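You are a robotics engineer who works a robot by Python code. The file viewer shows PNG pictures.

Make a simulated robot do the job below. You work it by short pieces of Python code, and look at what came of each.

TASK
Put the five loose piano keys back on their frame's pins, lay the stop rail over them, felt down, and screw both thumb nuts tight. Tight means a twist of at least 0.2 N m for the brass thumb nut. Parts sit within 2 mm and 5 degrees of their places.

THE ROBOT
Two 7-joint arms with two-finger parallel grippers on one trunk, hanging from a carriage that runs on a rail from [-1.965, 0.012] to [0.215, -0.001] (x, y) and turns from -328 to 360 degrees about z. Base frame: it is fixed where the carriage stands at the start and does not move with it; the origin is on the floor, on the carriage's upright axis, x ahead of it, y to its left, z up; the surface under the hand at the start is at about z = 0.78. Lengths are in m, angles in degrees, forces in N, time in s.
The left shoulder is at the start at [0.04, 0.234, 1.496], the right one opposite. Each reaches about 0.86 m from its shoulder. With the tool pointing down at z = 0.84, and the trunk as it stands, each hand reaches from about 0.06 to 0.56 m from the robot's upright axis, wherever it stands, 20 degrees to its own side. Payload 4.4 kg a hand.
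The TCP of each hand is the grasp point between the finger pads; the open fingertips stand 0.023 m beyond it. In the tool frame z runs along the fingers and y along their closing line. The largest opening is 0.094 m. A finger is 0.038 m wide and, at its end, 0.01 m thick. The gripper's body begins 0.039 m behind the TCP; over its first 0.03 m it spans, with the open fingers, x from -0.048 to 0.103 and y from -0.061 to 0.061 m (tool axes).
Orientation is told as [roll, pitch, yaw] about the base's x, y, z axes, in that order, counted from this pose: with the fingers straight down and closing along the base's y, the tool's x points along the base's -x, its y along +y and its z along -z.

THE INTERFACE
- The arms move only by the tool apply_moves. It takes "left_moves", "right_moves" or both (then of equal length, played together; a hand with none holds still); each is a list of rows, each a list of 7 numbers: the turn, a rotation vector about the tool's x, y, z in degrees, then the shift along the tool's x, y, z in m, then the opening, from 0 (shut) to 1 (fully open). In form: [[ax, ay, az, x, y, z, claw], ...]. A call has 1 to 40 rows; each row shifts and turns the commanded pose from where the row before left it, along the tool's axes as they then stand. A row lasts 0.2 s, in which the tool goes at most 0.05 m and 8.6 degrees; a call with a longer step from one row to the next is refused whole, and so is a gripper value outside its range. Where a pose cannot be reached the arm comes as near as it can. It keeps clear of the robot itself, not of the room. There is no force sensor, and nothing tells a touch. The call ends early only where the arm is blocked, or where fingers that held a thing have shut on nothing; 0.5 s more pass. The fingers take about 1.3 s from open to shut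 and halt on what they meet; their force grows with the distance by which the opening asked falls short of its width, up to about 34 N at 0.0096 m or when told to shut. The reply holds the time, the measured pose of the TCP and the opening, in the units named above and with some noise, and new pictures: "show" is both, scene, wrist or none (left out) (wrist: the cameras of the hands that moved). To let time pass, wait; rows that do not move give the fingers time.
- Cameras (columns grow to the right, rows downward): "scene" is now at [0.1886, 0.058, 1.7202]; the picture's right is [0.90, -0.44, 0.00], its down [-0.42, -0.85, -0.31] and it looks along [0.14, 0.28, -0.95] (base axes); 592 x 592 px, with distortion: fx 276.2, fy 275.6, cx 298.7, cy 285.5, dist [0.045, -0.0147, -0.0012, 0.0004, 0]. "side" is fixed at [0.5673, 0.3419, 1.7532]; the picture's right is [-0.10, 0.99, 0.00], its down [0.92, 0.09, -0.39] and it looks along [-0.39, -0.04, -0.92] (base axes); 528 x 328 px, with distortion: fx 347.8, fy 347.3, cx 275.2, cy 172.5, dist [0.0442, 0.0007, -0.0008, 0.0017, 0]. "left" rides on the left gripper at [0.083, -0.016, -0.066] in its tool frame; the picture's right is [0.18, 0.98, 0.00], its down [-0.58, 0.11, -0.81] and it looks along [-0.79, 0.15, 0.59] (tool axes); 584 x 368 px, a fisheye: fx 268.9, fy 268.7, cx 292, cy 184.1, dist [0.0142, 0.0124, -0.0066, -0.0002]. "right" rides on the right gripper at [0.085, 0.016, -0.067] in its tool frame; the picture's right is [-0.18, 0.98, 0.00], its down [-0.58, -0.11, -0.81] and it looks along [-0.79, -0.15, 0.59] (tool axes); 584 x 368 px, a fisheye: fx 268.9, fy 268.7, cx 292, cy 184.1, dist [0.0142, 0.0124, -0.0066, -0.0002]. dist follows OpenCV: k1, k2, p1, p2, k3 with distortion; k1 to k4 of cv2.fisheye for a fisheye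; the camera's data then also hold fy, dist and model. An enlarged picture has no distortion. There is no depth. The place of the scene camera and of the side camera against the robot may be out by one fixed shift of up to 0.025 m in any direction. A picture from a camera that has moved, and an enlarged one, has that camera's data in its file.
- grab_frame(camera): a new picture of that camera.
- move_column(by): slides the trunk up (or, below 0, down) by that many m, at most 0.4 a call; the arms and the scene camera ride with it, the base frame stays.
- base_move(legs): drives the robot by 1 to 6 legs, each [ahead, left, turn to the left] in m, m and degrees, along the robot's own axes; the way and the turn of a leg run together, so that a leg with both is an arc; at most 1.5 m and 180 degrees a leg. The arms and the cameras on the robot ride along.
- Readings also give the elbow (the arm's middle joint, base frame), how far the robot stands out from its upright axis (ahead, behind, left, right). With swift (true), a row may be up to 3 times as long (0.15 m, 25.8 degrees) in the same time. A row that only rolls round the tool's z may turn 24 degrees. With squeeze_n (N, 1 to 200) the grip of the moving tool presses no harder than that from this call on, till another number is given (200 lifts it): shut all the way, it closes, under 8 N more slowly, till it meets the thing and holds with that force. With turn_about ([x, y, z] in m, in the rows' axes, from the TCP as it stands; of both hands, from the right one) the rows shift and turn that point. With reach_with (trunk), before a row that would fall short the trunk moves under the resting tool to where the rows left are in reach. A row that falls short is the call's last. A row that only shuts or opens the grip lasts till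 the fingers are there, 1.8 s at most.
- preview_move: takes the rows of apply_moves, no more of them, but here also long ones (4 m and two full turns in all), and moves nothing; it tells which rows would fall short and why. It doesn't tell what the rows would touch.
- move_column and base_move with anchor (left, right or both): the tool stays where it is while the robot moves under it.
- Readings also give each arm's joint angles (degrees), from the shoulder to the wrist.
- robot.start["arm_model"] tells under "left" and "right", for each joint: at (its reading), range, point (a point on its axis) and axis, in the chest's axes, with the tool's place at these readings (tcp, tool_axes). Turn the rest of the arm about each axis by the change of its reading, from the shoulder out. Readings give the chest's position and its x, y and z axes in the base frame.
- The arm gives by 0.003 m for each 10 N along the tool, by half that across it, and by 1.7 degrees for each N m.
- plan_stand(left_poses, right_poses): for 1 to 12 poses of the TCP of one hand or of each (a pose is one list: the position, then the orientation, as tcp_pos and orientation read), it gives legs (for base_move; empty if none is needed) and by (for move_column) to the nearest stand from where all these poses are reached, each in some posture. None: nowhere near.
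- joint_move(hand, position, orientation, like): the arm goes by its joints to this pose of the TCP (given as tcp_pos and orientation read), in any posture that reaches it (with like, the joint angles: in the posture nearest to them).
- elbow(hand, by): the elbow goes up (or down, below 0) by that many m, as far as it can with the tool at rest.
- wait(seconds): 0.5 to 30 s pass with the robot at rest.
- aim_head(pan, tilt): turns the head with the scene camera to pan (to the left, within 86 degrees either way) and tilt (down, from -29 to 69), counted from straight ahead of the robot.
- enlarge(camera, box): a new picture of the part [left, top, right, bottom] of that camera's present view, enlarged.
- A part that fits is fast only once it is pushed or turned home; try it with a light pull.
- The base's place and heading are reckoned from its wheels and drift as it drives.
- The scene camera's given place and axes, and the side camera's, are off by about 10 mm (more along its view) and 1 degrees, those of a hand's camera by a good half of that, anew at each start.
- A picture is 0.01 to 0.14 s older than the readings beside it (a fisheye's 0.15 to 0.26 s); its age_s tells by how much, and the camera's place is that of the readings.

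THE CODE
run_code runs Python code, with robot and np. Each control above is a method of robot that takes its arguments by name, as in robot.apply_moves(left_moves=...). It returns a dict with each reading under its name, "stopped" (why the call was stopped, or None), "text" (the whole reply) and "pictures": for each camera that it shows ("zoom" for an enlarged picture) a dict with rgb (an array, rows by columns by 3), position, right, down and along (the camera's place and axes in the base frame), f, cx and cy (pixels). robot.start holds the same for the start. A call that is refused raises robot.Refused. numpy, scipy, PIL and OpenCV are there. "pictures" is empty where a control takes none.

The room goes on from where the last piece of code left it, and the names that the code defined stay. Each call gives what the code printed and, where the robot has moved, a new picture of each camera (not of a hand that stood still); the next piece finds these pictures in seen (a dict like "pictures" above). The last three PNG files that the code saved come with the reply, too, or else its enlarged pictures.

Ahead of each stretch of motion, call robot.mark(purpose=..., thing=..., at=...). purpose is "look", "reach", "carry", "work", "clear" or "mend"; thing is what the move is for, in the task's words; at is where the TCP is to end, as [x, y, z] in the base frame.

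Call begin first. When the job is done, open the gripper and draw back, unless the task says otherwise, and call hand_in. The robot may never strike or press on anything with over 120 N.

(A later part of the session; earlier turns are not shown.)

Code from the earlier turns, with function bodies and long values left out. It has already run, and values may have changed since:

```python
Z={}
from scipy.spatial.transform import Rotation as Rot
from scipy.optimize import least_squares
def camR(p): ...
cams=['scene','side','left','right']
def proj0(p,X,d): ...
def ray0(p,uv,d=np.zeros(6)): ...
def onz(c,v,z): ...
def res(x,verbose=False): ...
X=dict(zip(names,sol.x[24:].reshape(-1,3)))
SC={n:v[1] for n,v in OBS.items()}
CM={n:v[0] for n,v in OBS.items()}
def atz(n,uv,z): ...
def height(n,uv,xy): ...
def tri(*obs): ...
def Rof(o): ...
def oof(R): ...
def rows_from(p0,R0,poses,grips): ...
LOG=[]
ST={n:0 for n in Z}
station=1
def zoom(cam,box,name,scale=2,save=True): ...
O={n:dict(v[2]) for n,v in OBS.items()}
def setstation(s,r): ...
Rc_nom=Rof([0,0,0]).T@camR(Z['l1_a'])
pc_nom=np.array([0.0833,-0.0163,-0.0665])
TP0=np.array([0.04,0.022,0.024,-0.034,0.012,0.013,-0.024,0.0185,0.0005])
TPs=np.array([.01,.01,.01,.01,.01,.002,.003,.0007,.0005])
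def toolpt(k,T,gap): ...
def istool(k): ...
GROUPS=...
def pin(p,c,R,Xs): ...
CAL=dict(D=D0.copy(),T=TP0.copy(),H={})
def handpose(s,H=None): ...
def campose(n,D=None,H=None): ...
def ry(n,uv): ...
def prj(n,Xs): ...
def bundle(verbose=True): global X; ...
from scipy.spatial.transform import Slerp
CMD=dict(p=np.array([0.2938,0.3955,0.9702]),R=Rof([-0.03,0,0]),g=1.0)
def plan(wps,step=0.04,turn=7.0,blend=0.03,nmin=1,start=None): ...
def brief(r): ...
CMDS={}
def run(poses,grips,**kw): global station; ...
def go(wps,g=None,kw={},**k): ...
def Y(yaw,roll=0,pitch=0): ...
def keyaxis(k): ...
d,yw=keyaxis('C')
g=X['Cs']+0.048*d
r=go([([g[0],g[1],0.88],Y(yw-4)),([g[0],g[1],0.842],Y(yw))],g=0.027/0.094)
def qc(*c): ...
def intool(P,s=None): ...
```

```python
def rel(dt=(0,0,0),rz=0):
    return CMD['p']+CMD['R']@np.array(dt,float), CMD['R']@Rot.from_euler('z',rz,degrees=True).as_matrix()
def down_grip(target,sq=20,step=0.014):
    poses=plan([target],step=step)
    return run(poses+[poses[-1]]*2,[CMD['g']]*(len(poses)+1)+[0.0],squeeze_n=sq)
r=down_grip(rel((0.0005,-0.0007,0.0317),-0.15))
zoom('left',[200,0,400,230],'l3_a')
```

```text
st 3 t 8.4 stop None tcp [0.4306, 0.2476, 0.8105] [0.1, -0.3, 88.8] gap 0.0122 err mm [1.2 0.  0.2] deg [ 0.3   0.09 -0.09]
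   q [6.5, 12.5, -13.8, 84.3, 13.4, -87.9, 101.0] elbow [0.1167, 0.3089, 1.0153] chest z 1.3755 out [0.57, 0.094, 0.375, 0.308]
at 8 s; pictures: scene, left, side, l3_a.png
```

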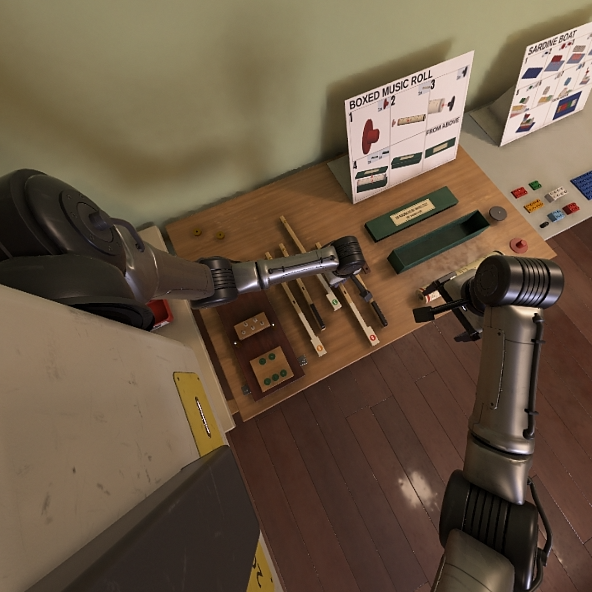

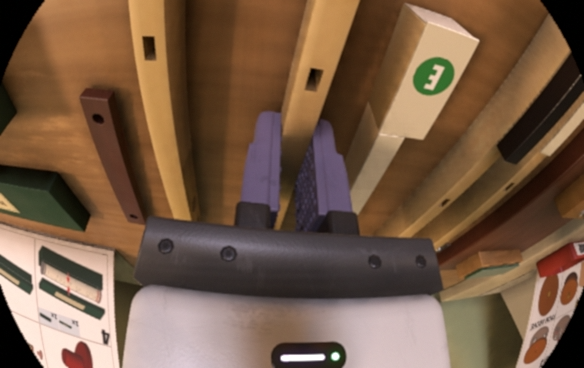

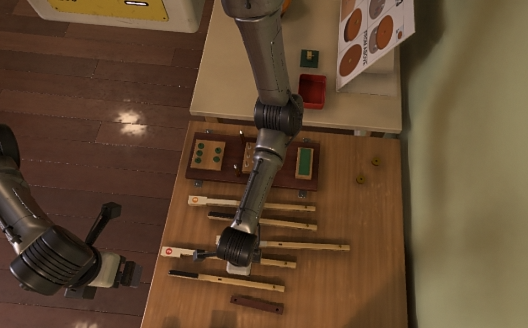

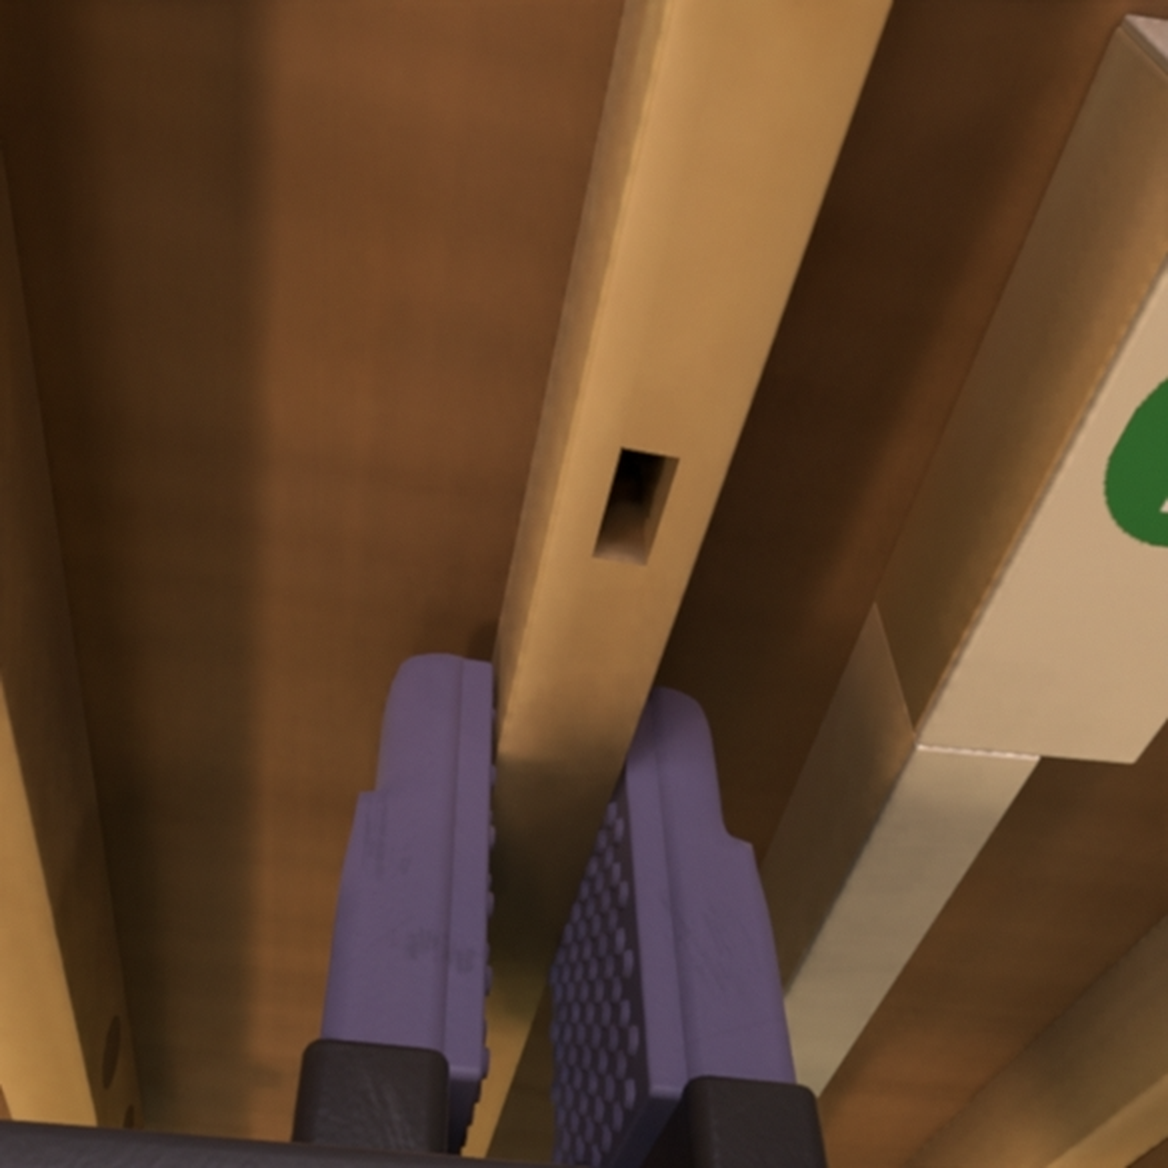

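```python
zoom('side',[290,0,450,120],'d3_card',1.5)
zoom('left',[450,190,584,368],'l3_card',1.5)
```

```text
at 8 s; pictures: d3_card.png, l3_card.png
```

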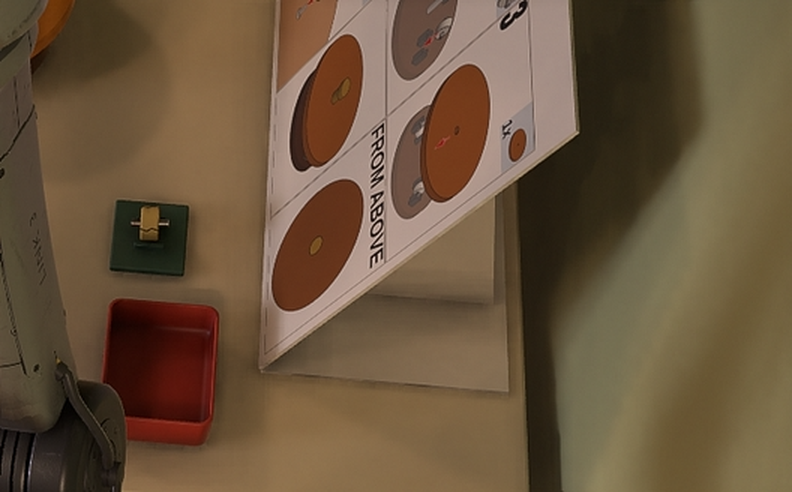

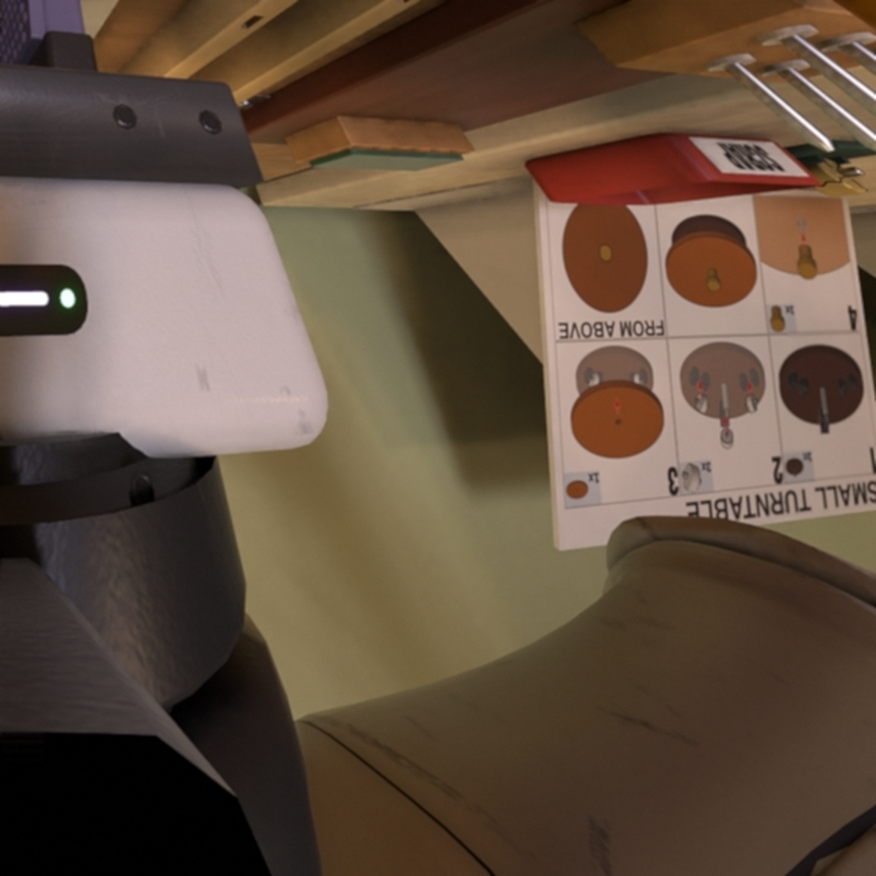

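```python
print(tri(('d3_card',(578,130)),('l3_card',(559,550))),atz('d3_card',(260,370),0.78))
FY=89.65; ax=np.array([np.cos(np.radians(FY)),np.sin(np.radians(FY)),0])
t=X['bC']+0.0486*ax
wps=[(CMD['p']+[0,0,0.045],CMD['R']),([0.30,0.258,0.915],Y(FY)),([t[0],t[1],0.915],Y(FY)),([t[0],t[1],0.884],Y(FY))]
poses=plan(wps,step=0.035,blend=0.025)
for p,_ in poses: print(p)
print(robot.preview_move(left_moves=rows_from(CMD['p'],CMD['R'],poses,[0]*len(poses))))
```

```text
[-0.1204  0.6188  1.0677] [-0.1405  0.4729  0.78  ]
[0.4294 0.2476 0.8226]
[0.4264 0.2478 0.8482]
[0.4035 0.2497 0.8673]
[0.3729 0.2521 0.8814]
[0.3423 0.2546 0.8955]
[0.3116 0.257  0.909 ]
[0.2793 0.2594 0.9149]
[0.2456 0.2616 0.915 ]
[0.2119 0.2638 0.915 ]
[0.1782 0.266  0.915 ]
[0.1446 0.2682 0.915 ]
[0.116  0.2701 0.9098]
[0.1133 0.2703 0.8918]
[0.1133 0.2703 0.884 ]
{'stopped': None, 'text': 'every row is in reach', 'every row is in reach': '', 'pictures': {}}
at 8 s; pictures: scene, side
```

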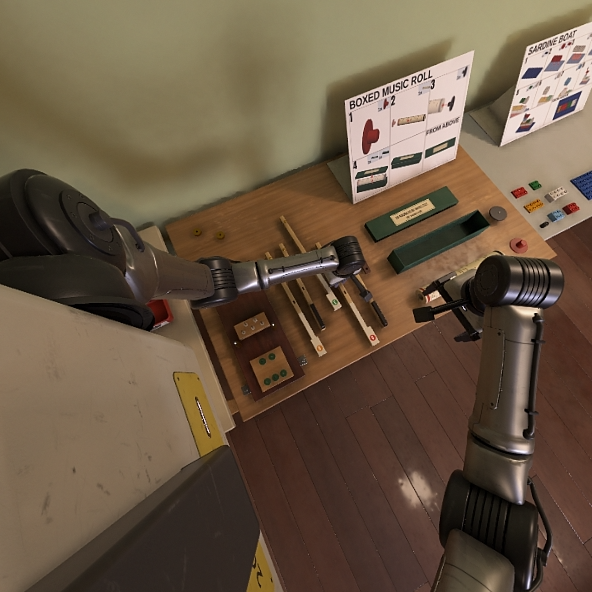

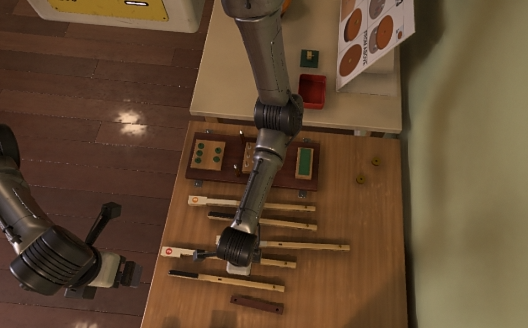

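```python
robot.mark(purpose='carry',thing='piano key C',at=[float(t[0]),float(t[1]),0.8495])
r=run(poses,[0]*len(poses))
zoom('left',[170,0,420,230],'l4_a')
zoom('scene',[212,300,310,398],'s4_frame')
zoom('side',[180,115,340,200],'d4',2.5)
```

```text
st 4 t 11.7 stop None tcp [0.1133, 0.2705, 0.8847] [0.0, 0.1, 89.8] gap 0.0121 err mm [-0.   0.2  0.7] deg [-0.1   0.    0.15]
   q [-46.3, 21.5, -6.1, 133.0, 10.2, -83.9, 108.7] elbow [-0.19, 0.3695, 1.1126] chest z 1.3754 out [0.57, 0.269, 0.438, 0.308]
at 12 s; pictures: scene, left, side, l4_a.png, s4_frame.png, d4.png
```

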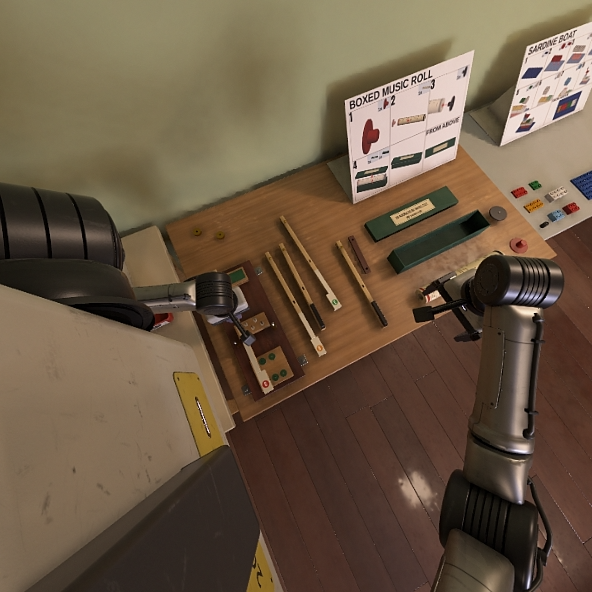

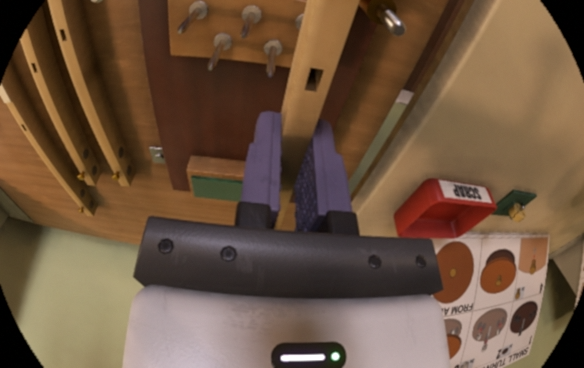

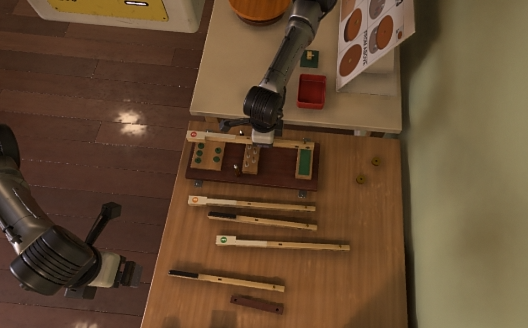

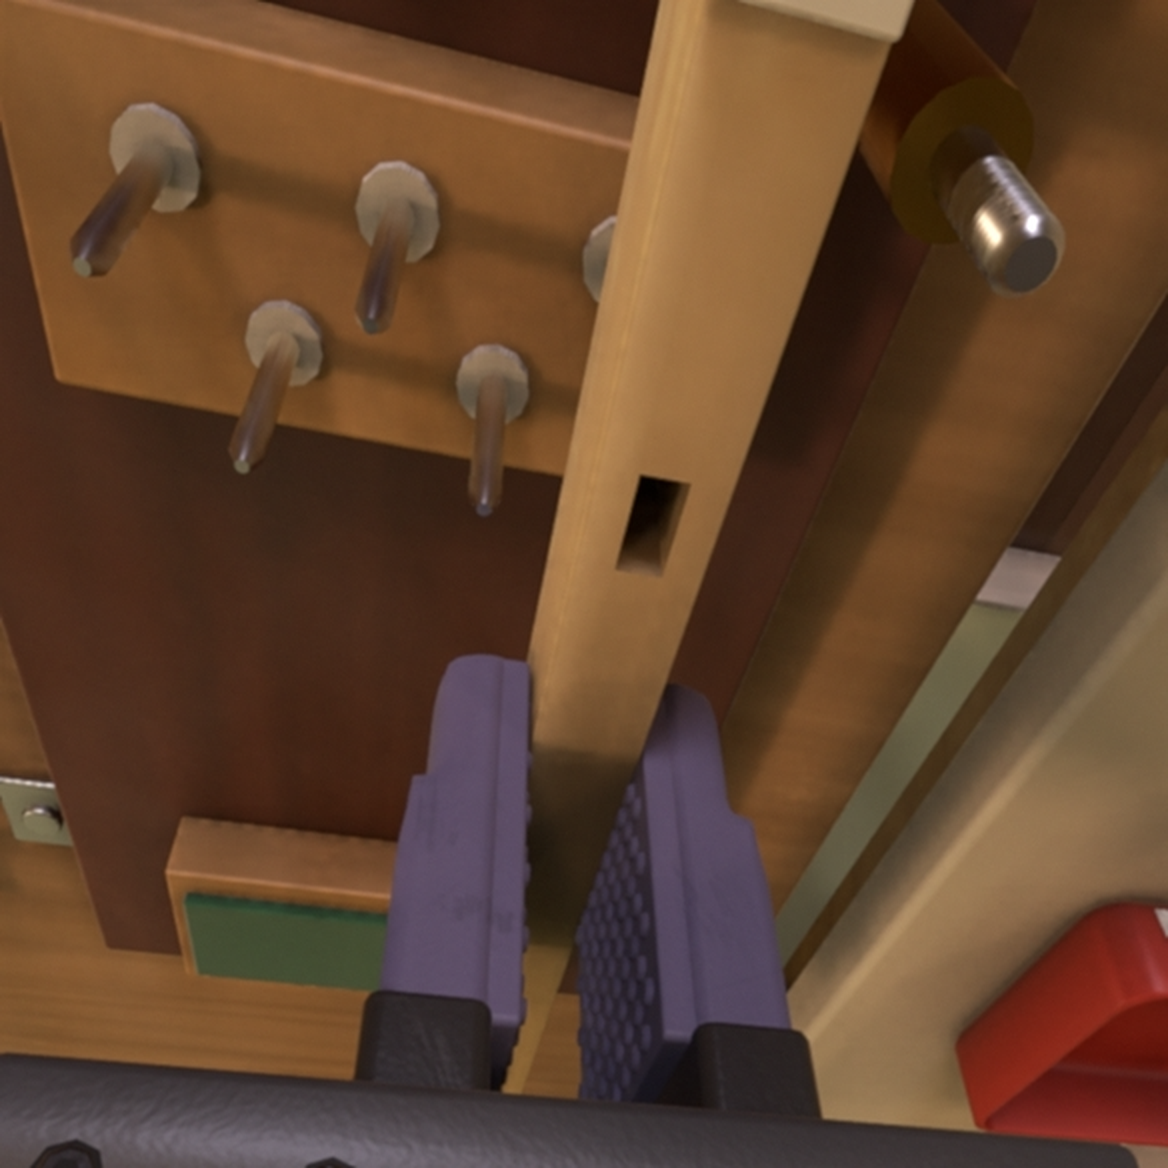

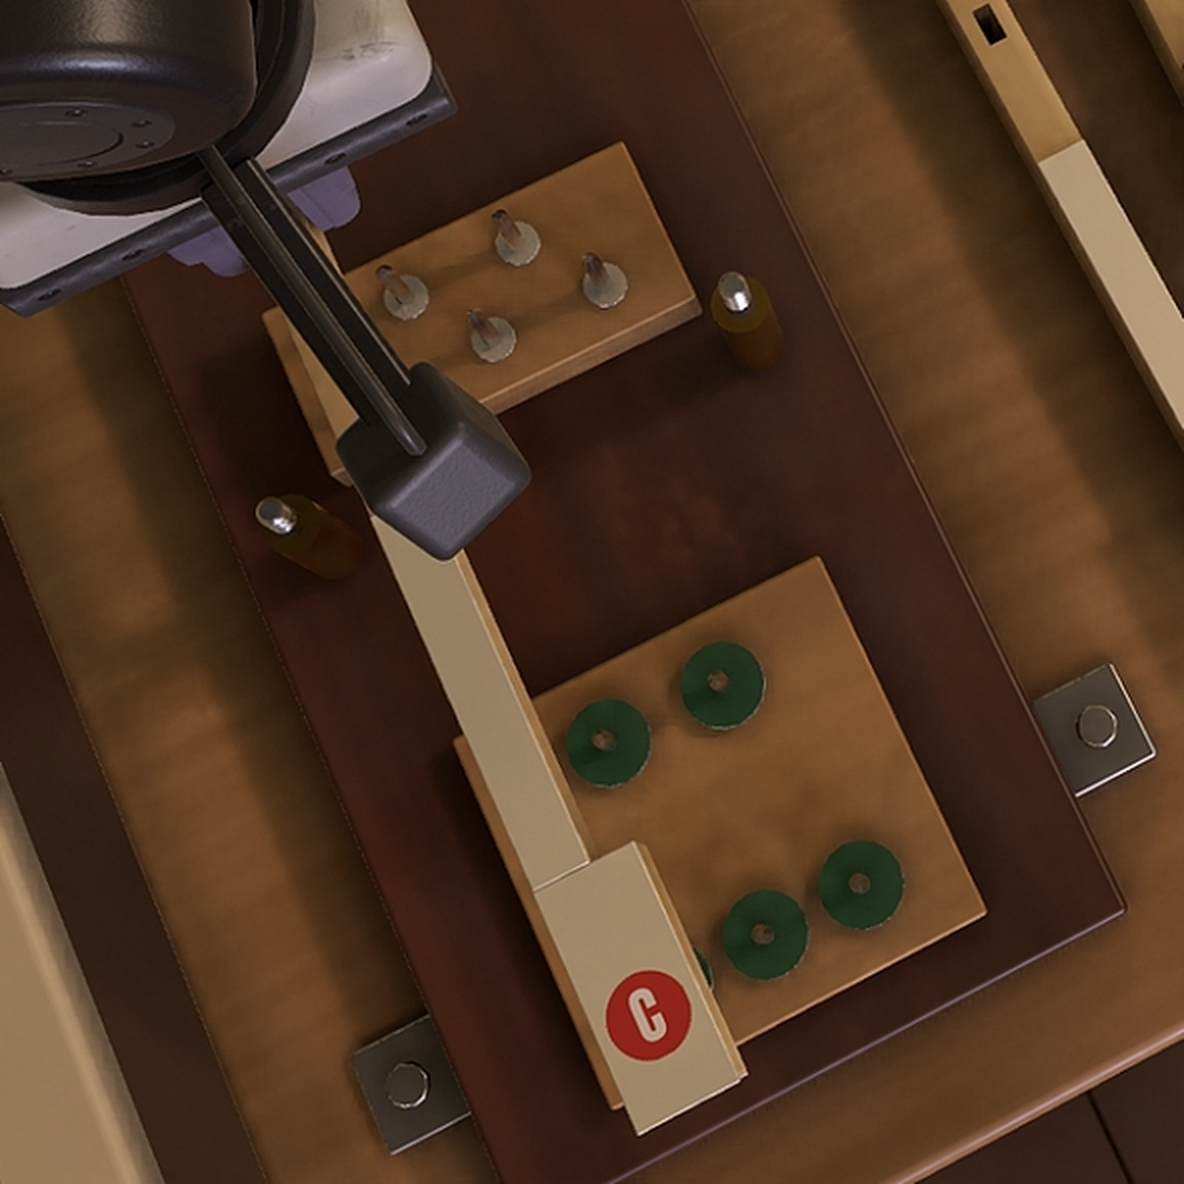

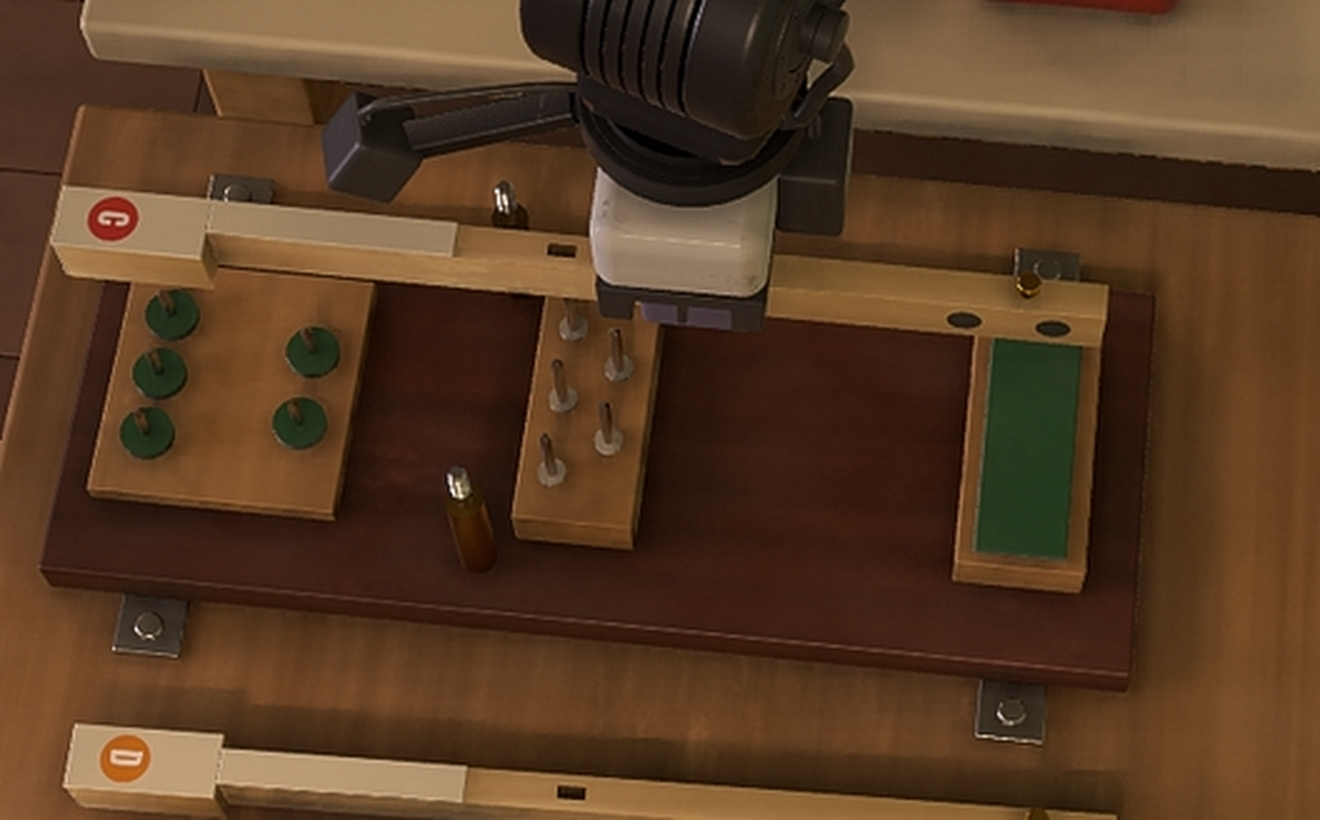

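```python
zoom('side',[180,122,270,178],'d4_a',2.5)
zoom('side',[245,125,335,200],'d4_b',2.5)
```

```text
at 12 s; pictures: d4_a.png, d4_b.png
```

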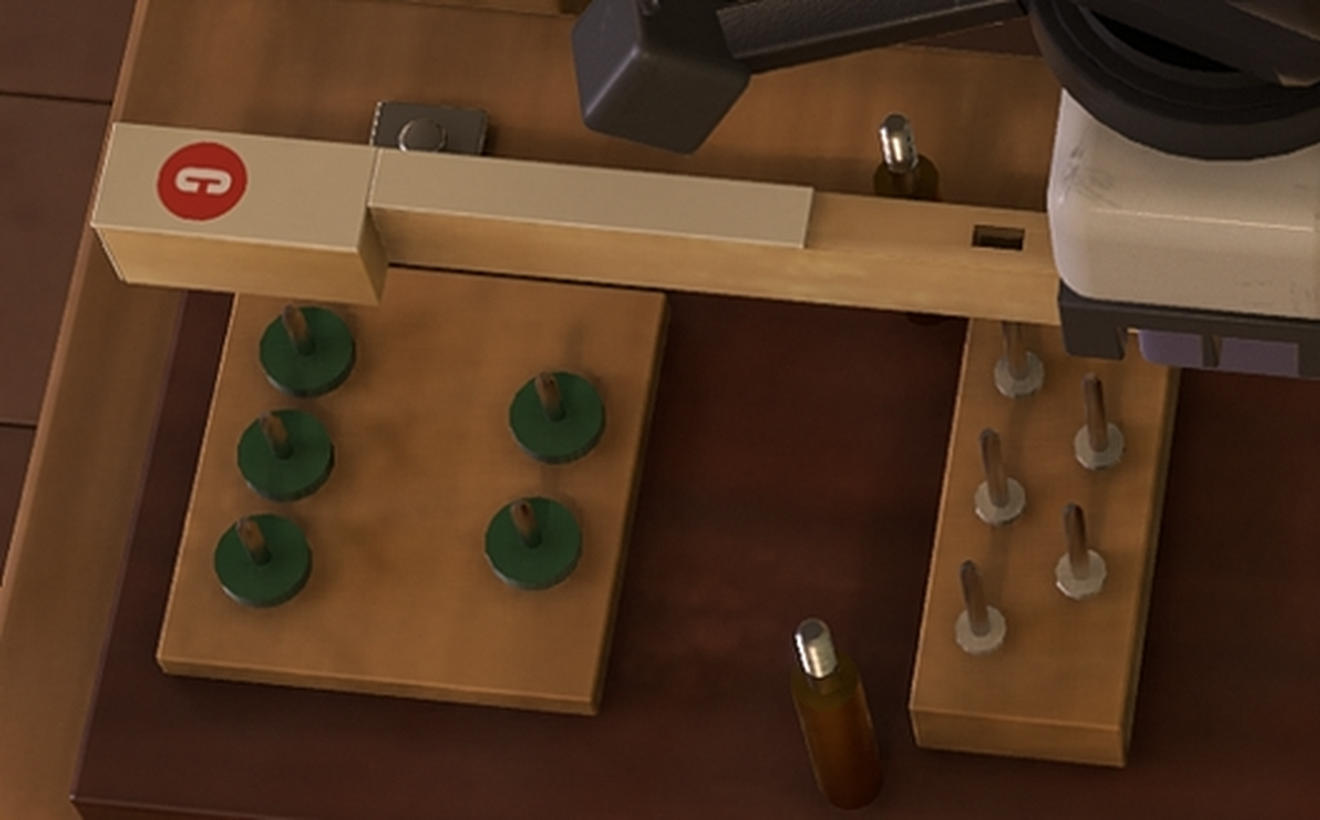

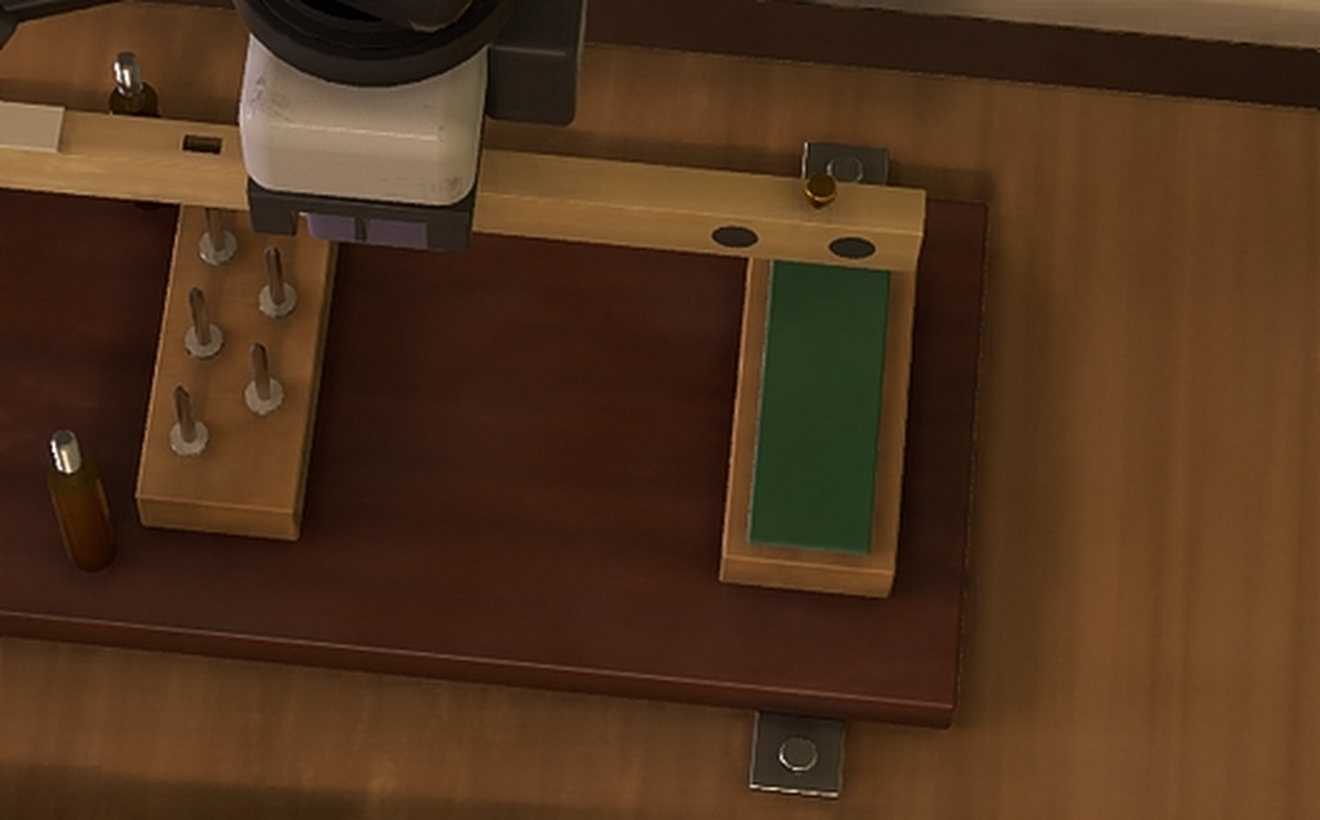

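```python
for n in ('s_frame','d_frame'):
    for k in ('tC','tD','tE','t1','t2','G1','G2','G3','G4'): O[n].pop(k,None)
for k in ('G1','G2','G3','G4'): O['s1_frame'].pop(k,None)
O['l2_a'].pop('Ct1')
O['l4_a']=dict(tE=(83,268),tD=(371,326),t2=(242,466),t1=(484,510),bE=(155,160),bD=(397,215),b2=(284,345),b1=(492,387),P1=(1030,264),br3=(39,822),K2=(197,973),C4s=qc((639,475),(691,483),(663,576),(615,570)))
O['d4_a']=dict(C4s=(998,237),C4l=(202,181),tD=(988,432),tE=(967,564),t1=(1091,376),t2=(1072,507),fC=(307,349),fD=(285,452),fE=(262,558),f1=(557,415),f2=(533,540),P2=(813,628),P1=(895,121),bC=(1019,372),bD=(1000,499),bE=(980,629),b1=(1099,444),b2=(1080,573))
O['s4_frame']=dict(C4l=(648,1015),Ds=(990,23.5),br1=(1096.5,725.5),br2=(407,1084.5),fD=(765.5,934.5),fE=(861.5,884),f1=(608.5,743),f2=(722.5,685),bD=(492.5,339),bE=(604.5,285),b1=(406,297),b2=(518,243),hp1=(416,119),hp2=(336,159),hp3=(134,255),hp4=(50,296))
for k in ('tD','tE','t1','t2'): X[k]=X['b'+k[1]]+[0,0,0.03]
X['C4s']=np.array([0.113,0.222,0.874]);X['C4l']=np.array([0.117,0.07,0.876])
CAL['S']={}
def campose(n,D=None,H=None,S=None):
    D=CAL['D'] if D is None else D; S=CAL['S'] if S is None else S
    d=D[cams.index(CM[n])]; p=Z[n]
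    if CM[n]=='left':
        ph,Rh,_=handpose(ST[n],H)
        return ph+Rh@(pc_nom+d[:3]),Rh@Rot.from_rotvec(d[3:]).as_matrix()@Rc_nom
    s=S.get(ST[n],np.zeros(3)) if CM[n]=='scene' else np.zeros(3)
    return p['position']+d[:3],Rot.from_rotvec(d[3:]+s).as_matrix()@camR(p)
GROUPS[-2:]=[['tD','tE','t1','t2']]
def bundle(verbose=True):
    nm=sorted({k for o in O.values() for k in o if not istool(k)}); sts=sorted({ST[n] for n in O}); ns=len(sts)
    def unpack(x):
        D=x[:24].reshape(4,6);T=x[24:33];A=x[33:33+9*ns].reshape(-1,9)
        return D,T,dict(zip(sts,A[:,:6])),dict(zip(sts,A[:,6:])),dict(zip(nm,x[33+9*ns:].reshape(-1,3)))
    def res(x,vb=False):
        D,T,H,S,XX=unpack(x); r=[]
        for n,o in O.items():
            ks=list(o); ph,Rh,g=handpose(ST[n],H)
            P=np.array([ph+Rh@toolpt(k,T,g) if istool(k) else XX[k] for k in ks])
            c,R=campose(n,D,H,S)
            e=pin(Z[n],c,R,P)-np.array([o[k] for k in ks])/SC[n]
            depth=np.abs((P-c)@R[:,2]); mm=np.array([0.0005 if k in('tpp','tpm','tmp','tmm') else 0.0003 if (k[-1]=='c' or k[0] in 'FGK' or k[:2] in('Dh','br')) else 0.00007 for k in ks])
            e=e/np.hypot(0.3,Z[n]['f']*mm/depth)[:,None]
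            if vb and np.abs(e).max()>2.2: print(n,np.abs(e).max().round(2),ks[np.abs(e).max(1).argmax()])
            r.append(e.ravel())
        for i in range(4): r+=[D[i,:3]/(0.015 if i<2 else 0.01),D[i,3:]/np.radians(0.8 if i<2 else 0.5)]
        r.append((T-TP0)/TPs)
        for s in sts: r+=[H[s][:3]/0.0009,H[s][3:]/np.radians(0.12),S[s]/np.radians(0.02)]
        for g in GROUPS:
            zs=np.array([XX[k][2] for k in g if k in XX])
            if len(zs)>1: r.append((zs-zs.mean())/0.0001)
        for k in 'DE12': r.append((XX['t'+k]-XX['b'+k])[:2]/0.00005)
        r+=[(XX['bC']+XX['bE']-2*XX['bD'])/0.00003,(XX['fC']+XX['fE']-2*XX['fD'])/0.00003,(XX['b2']-XX['b1']-XX['bE']+XX['bD'])/0.00003,(XX['b2']-XX['b1']-XX['f2']+XX['f1'])/0.00003]
        return np.concatenate(r)
    x0=np.r_[CAL['D'].ravel(),CAL['T'],np.concatenate([np.r_[CAL['H'].get(s,np.zeros(6)),CAL['S'].get(s,np.zeros(3))] for s in sts]),np.array([X[k] for k in nm]).ravel()]
    sol=least_squares(res,x0,x_scale=0.01,max_nfev=10)
    D,T,H,S,XX=unpack(sol.x); CAL['D']=D;CAL['T']=T;CAL['H'].update(H);CAL['S'].update(S);X.update(XX)
    rr=res(sol.x,verbose)
    if verbose:
        print('rms',np.sqrt((rr**2).mean())); print(np.c_[D[:,:3]*1000,np.degrees(D[:,3:])].round(2)); print('T',T)
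        for s in sts: print(s,(H[s][:3]*1000).round(2),np.degrees(H[s][3:]).round(2),np.degrees(S[s]).round(3))
bundle()
def frameaxes():
    v=(X['bD']-X['fD'])+(X['b1']-X['f1'])+(X['b2']-X['f2'])+(X['br3']-X['br1'])+(X['br4']-X['br2']); v[2]=0; v/=np.linalg.norm(v)
    return X['bD'].copy(),np.array([[v[1],-v[0],0],v,[0,0,1]]).T
FO,FR=frameaxes(); FY=np.degrees(np.arctan2(FR[1,1],FR[0,1])); print(FO,FY)
def inF(P): return ((np.asarray(P)-FO)@FR*1000).round(2)
for k in ['C4s','C4l','bC','bD','bE','b1','b2','tD','fC','fD','fE','f1','f2','P1','P2','K1','K2','K3','K4','br1','br2','br3','br4']: print(k,inF(X[k]))
print('slot in tool',intool(X['C4s'])*1000,'label',intool(X['C4l'])*1000)
ph,Rh,_=handpose(station); print('hand',inF(ph),oof(Rh))
d,_=keyaxis('C'); v=X['Cl']-X['Cs']; print('label in key',v@[d[1],-d[0],0],v@d,v[2])
print('tail',inF(atz('d4_b',(925,190),X['C4s'][2])),inF(atz('d4_b',(922,237),X['C4s'][2])))
```

```text
s_frame 2.48 b2
d_frame 3.14 P2
d_rail 2.46 B2t1
s1_keys 2.23 Ds
d1_lf 2.59 hm2
d4_a 3.93 P1
rms 0.7089198722931461
[[ -2.28 -12.68  -9.49   0.18  -0.72  -0.88]
 [  0.24   1.64 -21.34  -0.02  -0.21  -0.1 ]
 [ 13.5   -1.62  -8.02  -0.45  -0.22  -0.36]
 [  1.33  -1.29  -5.1    0.22   0.21  -0.58]]
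T [ 0.0393  0.0216  0.027  -0.0485  0.0101  0.0138 -0.0301  0.0189  0.001 ]
0 [ 0.88 -0.38 -0.95] [0.13 0.08 0.06] [0.001 0.01  0.006]
1 [ 0.32 -0.61  0.84] [0.14 0.01 0.06] [ 0.002 -0.005 -0.003]
2 [-1.32  0.99  0.68] [-0.09  0.03 -0.16] [-0.  0. -0.]
4 [ 0.12  0.06 -0.43] [0.27 0.09 0.12] [-0.003 -0.006 -0.004]
[0.1417 0.222  0.8186] 89.58898213865695
C4s [-28.39   0.18  57.48]
C4l [ -23.36 -152.24   58.81]
bC [-28.26  -0.     0.02]
bD [0. 0. 0.]
bE [28.26  0.01 -0.02]
b1 [-14.09  18.01  -0.02]
b2 [14.17 18.02 -0.04]
tD [ 0.01 -0.02 30.09]
fC [ -23.54 -146.06  -10.39]
fD [   0.01 -146.07  -10.38]
fE [  23.57 -146.07  -10.37]
f1 [-14.14 -93.09 -10.39]
f2 [ 14.12 -93.08 -10.4 ]
P1 [-53.91 -24.16  50.62]
P2 [ 53.94 -24.23  50.5 ]
K1 [-41.46 179.81   0.4 ]
K2 [ 41.7  179.82   0.1 ]
K3 [ 41.73 148.68  -0.19]
K4 [-41.62 148.65  -0.01]
br1 [  87.11 -138.14  -34.25]
br2 [ -87.15 -138.07  -34.24]
br3 [ 87.08 167.08 -34.24]
br4 [-87.21 167.1  -34.24]
slot in tool [48.1609  0.0111  8.0997] label [200.6065  -4.1467   6.291 ]
hand [-28.64  48.32  65.72] [ 0.0947 -0.1742 89.9152]
label in key 0.004816412769570919 -0.15227164573872232 0.0016218280425022158
tail [-34.06 183.63  57.48] [-20.67 183.71  57.48]
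at 12 s; pictures: none, as the robot has not moved
```

```python
pt=atz('d4_b',(922,237),X['C4s'][2]); print('key height',pt[2]-height('d4_b',(915,271),pt)[2])
def relF(d=(0,0,0),dyaw=0):
    return CMD['p']+FR@np.array(d,float)/1000, Rot.from_euler('z',dyaw,degrees=True).as_matrix()@CMD['R']
r=go([relF((0.1,-0.1,-28),-0.05)],step=0.006)
zoom('left',[170,0,420,230],'l5_a')
zoom('side',[180,122,270,178],'d5_a',2.5)
zoom('scene',[212,300,310,398],'s5_frame')
```

```text
key height 0.019044859954187476
st 5 t 13.4 stop None tcp [0.1138, 0.2718, 0.8553] [0.1, 0.1, 89.8] gap 0.0121 err mm [ 0.4  1.6 -0.7] deg [-0.1  0.1  0.2]
   q [-45.2, 20.5, -6.8, 127.8, 9.4, -80.0, 107.7] elbow [-0.1876, 0.3627, 1.1079] chest z 1.3754 out [0.57, 0.265, 0.431, 0.308]
at 13 s; pictures: scene, left, side, l5_a.png, d5_a.png, s5_frame.png
```

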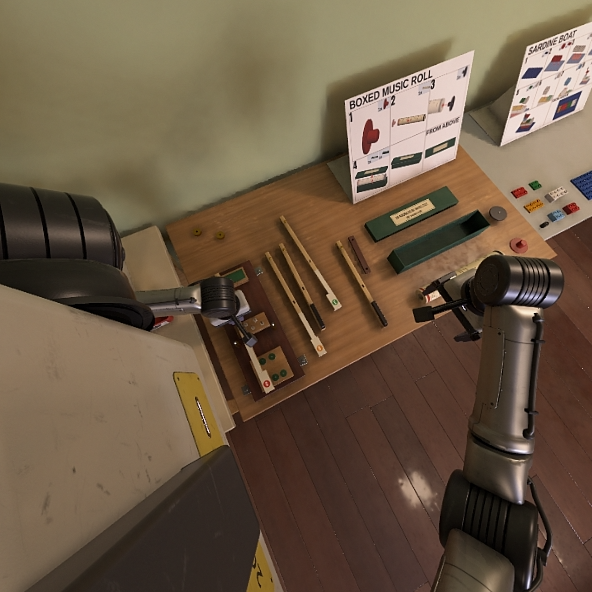

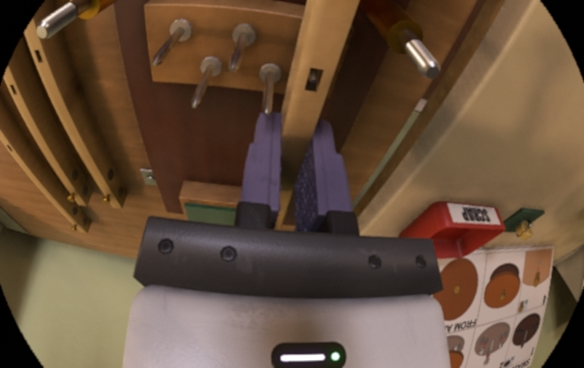

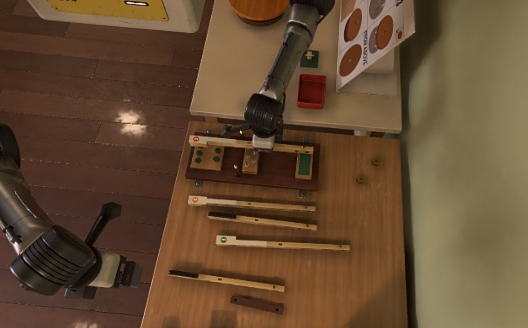

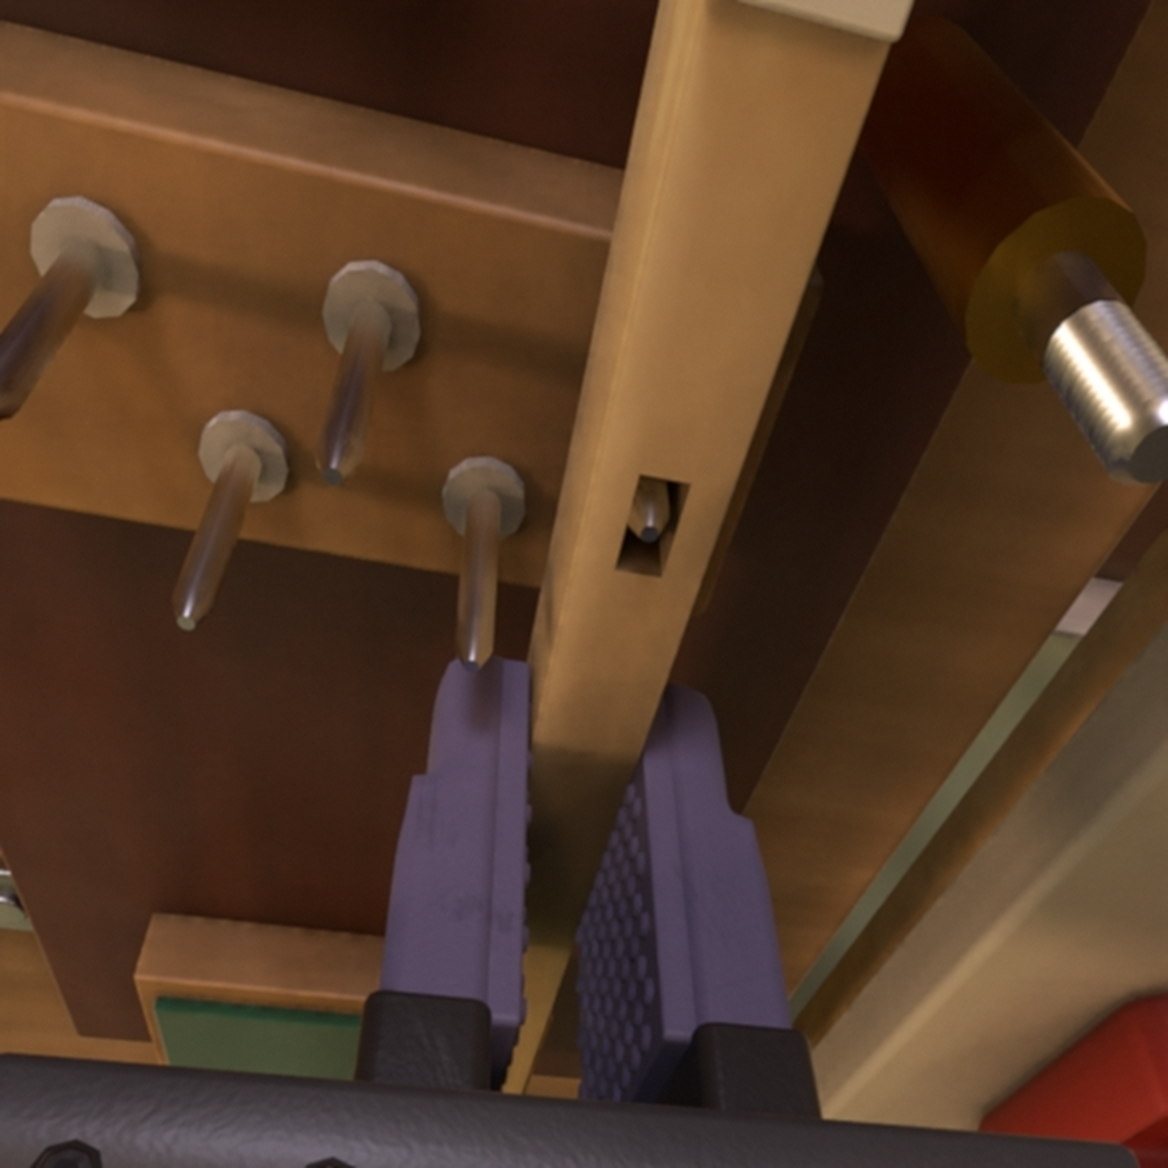

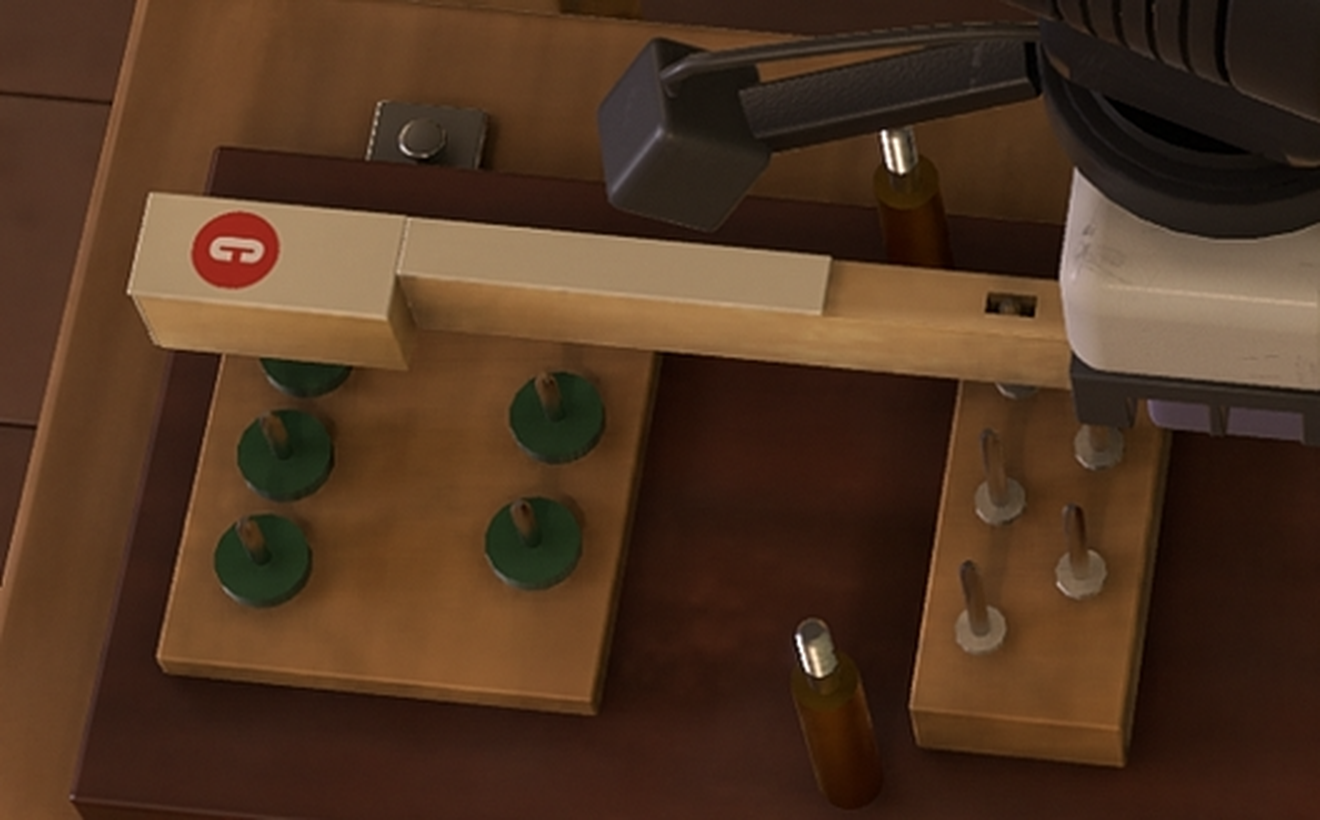

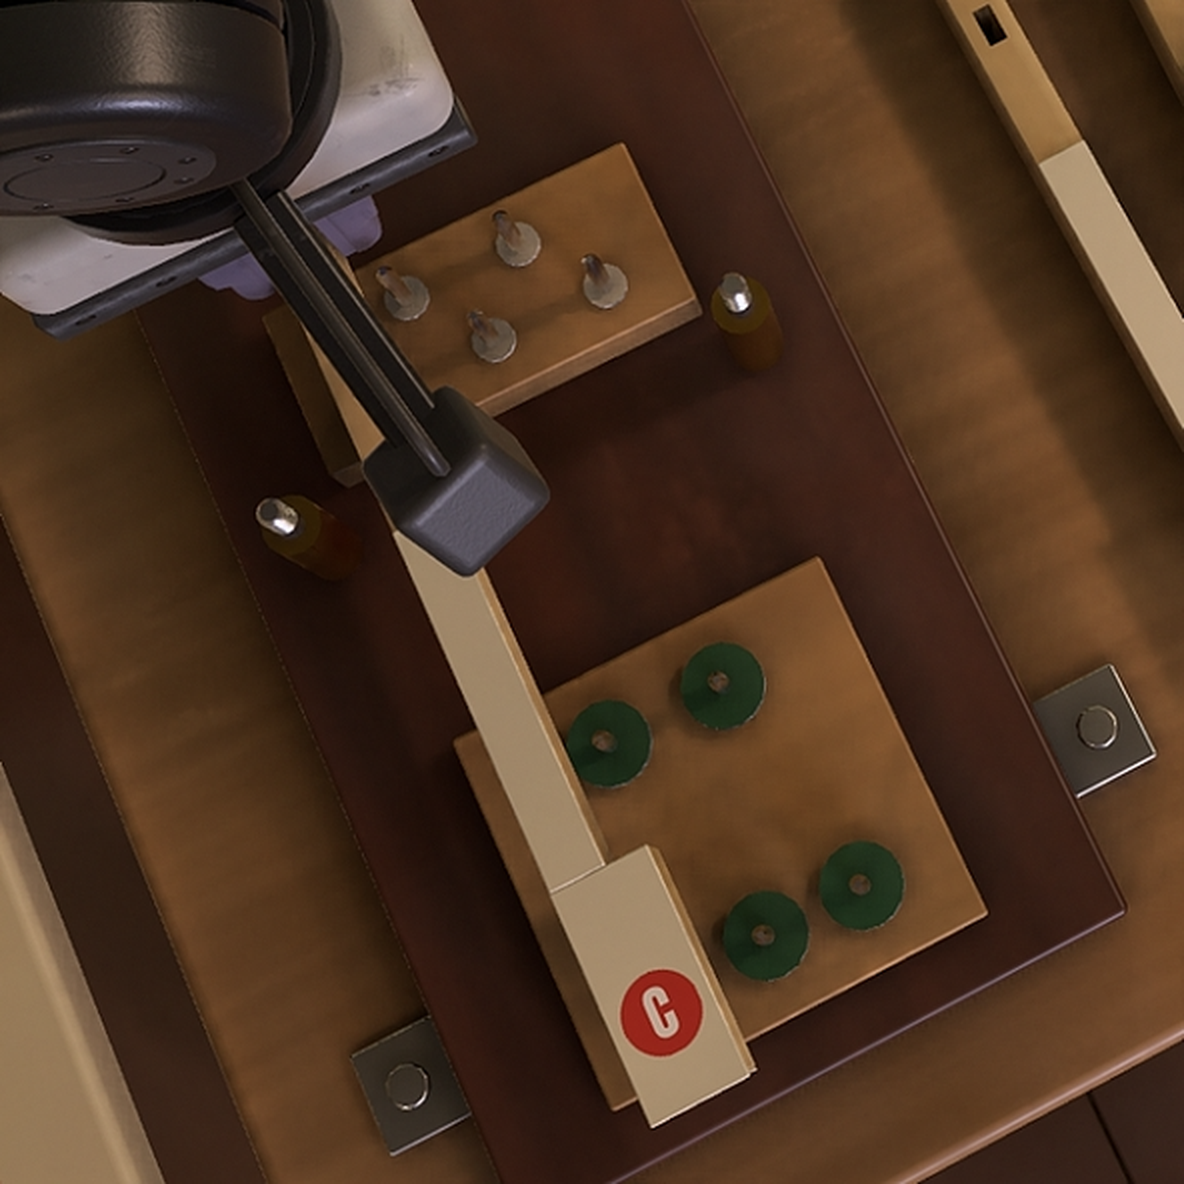

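```python
def locate(obs,s=None,verbose=True,sp=0.001,sr=0.15):
    s=station if s is None else s
    def res(h):
        r=[h[:3]/sp,h[3:]/np.radians(sr)]
        for n,o in obs.items():
            c,R=campose(n,None,{s:h}); P=np.array([X[k] for k in o]); dep=np.abs((P-c)@R[:,2])
            mm=np.array([0.0003 if (k[-1]=='c' or k[0] in 'FGK' or k[:2] in('Dh','br')) else 0.00008 for k in o])
            r.append(((pin(Z[n],c,R,P)-np.array(list(o.values()))/SC[n])/np.hypot(0.3,Z[n]['f']*mm/dep)[:,None]).ravel())
        return np.concatenate(r)
    so=least_squares(res,np.zeros(6),x_scale=0.001); CAL['H'][s]=so.x
    ph,Rh,_=handpose(s)
    if verbose: print('hand in F',inF(ph),oof(Rh).round(2),'vs cmd',((ph-CMDS[s][0])*1000).round(2),Rot.from_matrix(Rh@CMDS[s][1].T).as_rotvec(degrees=True).round(2),'max res',np.abs(so.fun).max().round(1))
locate({'l5_a':dict(tD=(333,476),t2=(187,623),t1=(474,665),bE=(84,260),bD=(371,318),b2=(243,458),b1=(484,501))})
print('label',inF(tri(('d5_a',(236,250)),('s5_frame',(661,1012)))))
print('slot',inF(tri(('d5_a',(1011,305)),('l5_a',qc((639,475),(691,483),(663,576),(615,570))))))
pt=tri(('d5_a',(388,320)),('s5_frame',(648,844))); print(inF(pt),inF(height('d5_a',(408,370),pt)))
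print('front pin tip',inF(height('d5_a',(246,521),X['fE'])))
```

```text
hand in F [-28.44  48.84  36.55] [ 0.2  -0.17 89.69] vs cmd [ 0.22  0.91 -0.9 ] [0.17 0.2  0.09] max res 1.8
label [ -23.53 -151.72   30.87]
slot [-28.41   0.45  28.87]
[ -12.2  -119.81   29.29] [ -12.19 -119.83    7.76]
front pin tip [  23.4  -145.83    6.64]
at 13 s; pictures: none, as the robot has not moved
```

```python
r=go([relF((0.1,-0.4,-8.5))],step=0.004)
zoom('left',[170,0,420,230],'l6_a')
zoom('side',[180,115,340,200],'d6',2.5)
```

```text
st 6 t 14.6 stop None tcp [0.1145, 0.2699, 0.851] [0.1, 0.0, 89.8] gap 0.0121 err mm [1.  0.1 3.5] deg [0.  0.1 0.2]
   q [-44.8, 20.2, -7.1, 126.6, 9.0, -79.2, 107.5] elbow [-0.1866, 0.3599, 1.1039] chest z 1.3755 out [0.57, 0.264, 0.429, 0.308]
at 15 s; pictures: scene, left, side, l6_a.png, d6.png
```

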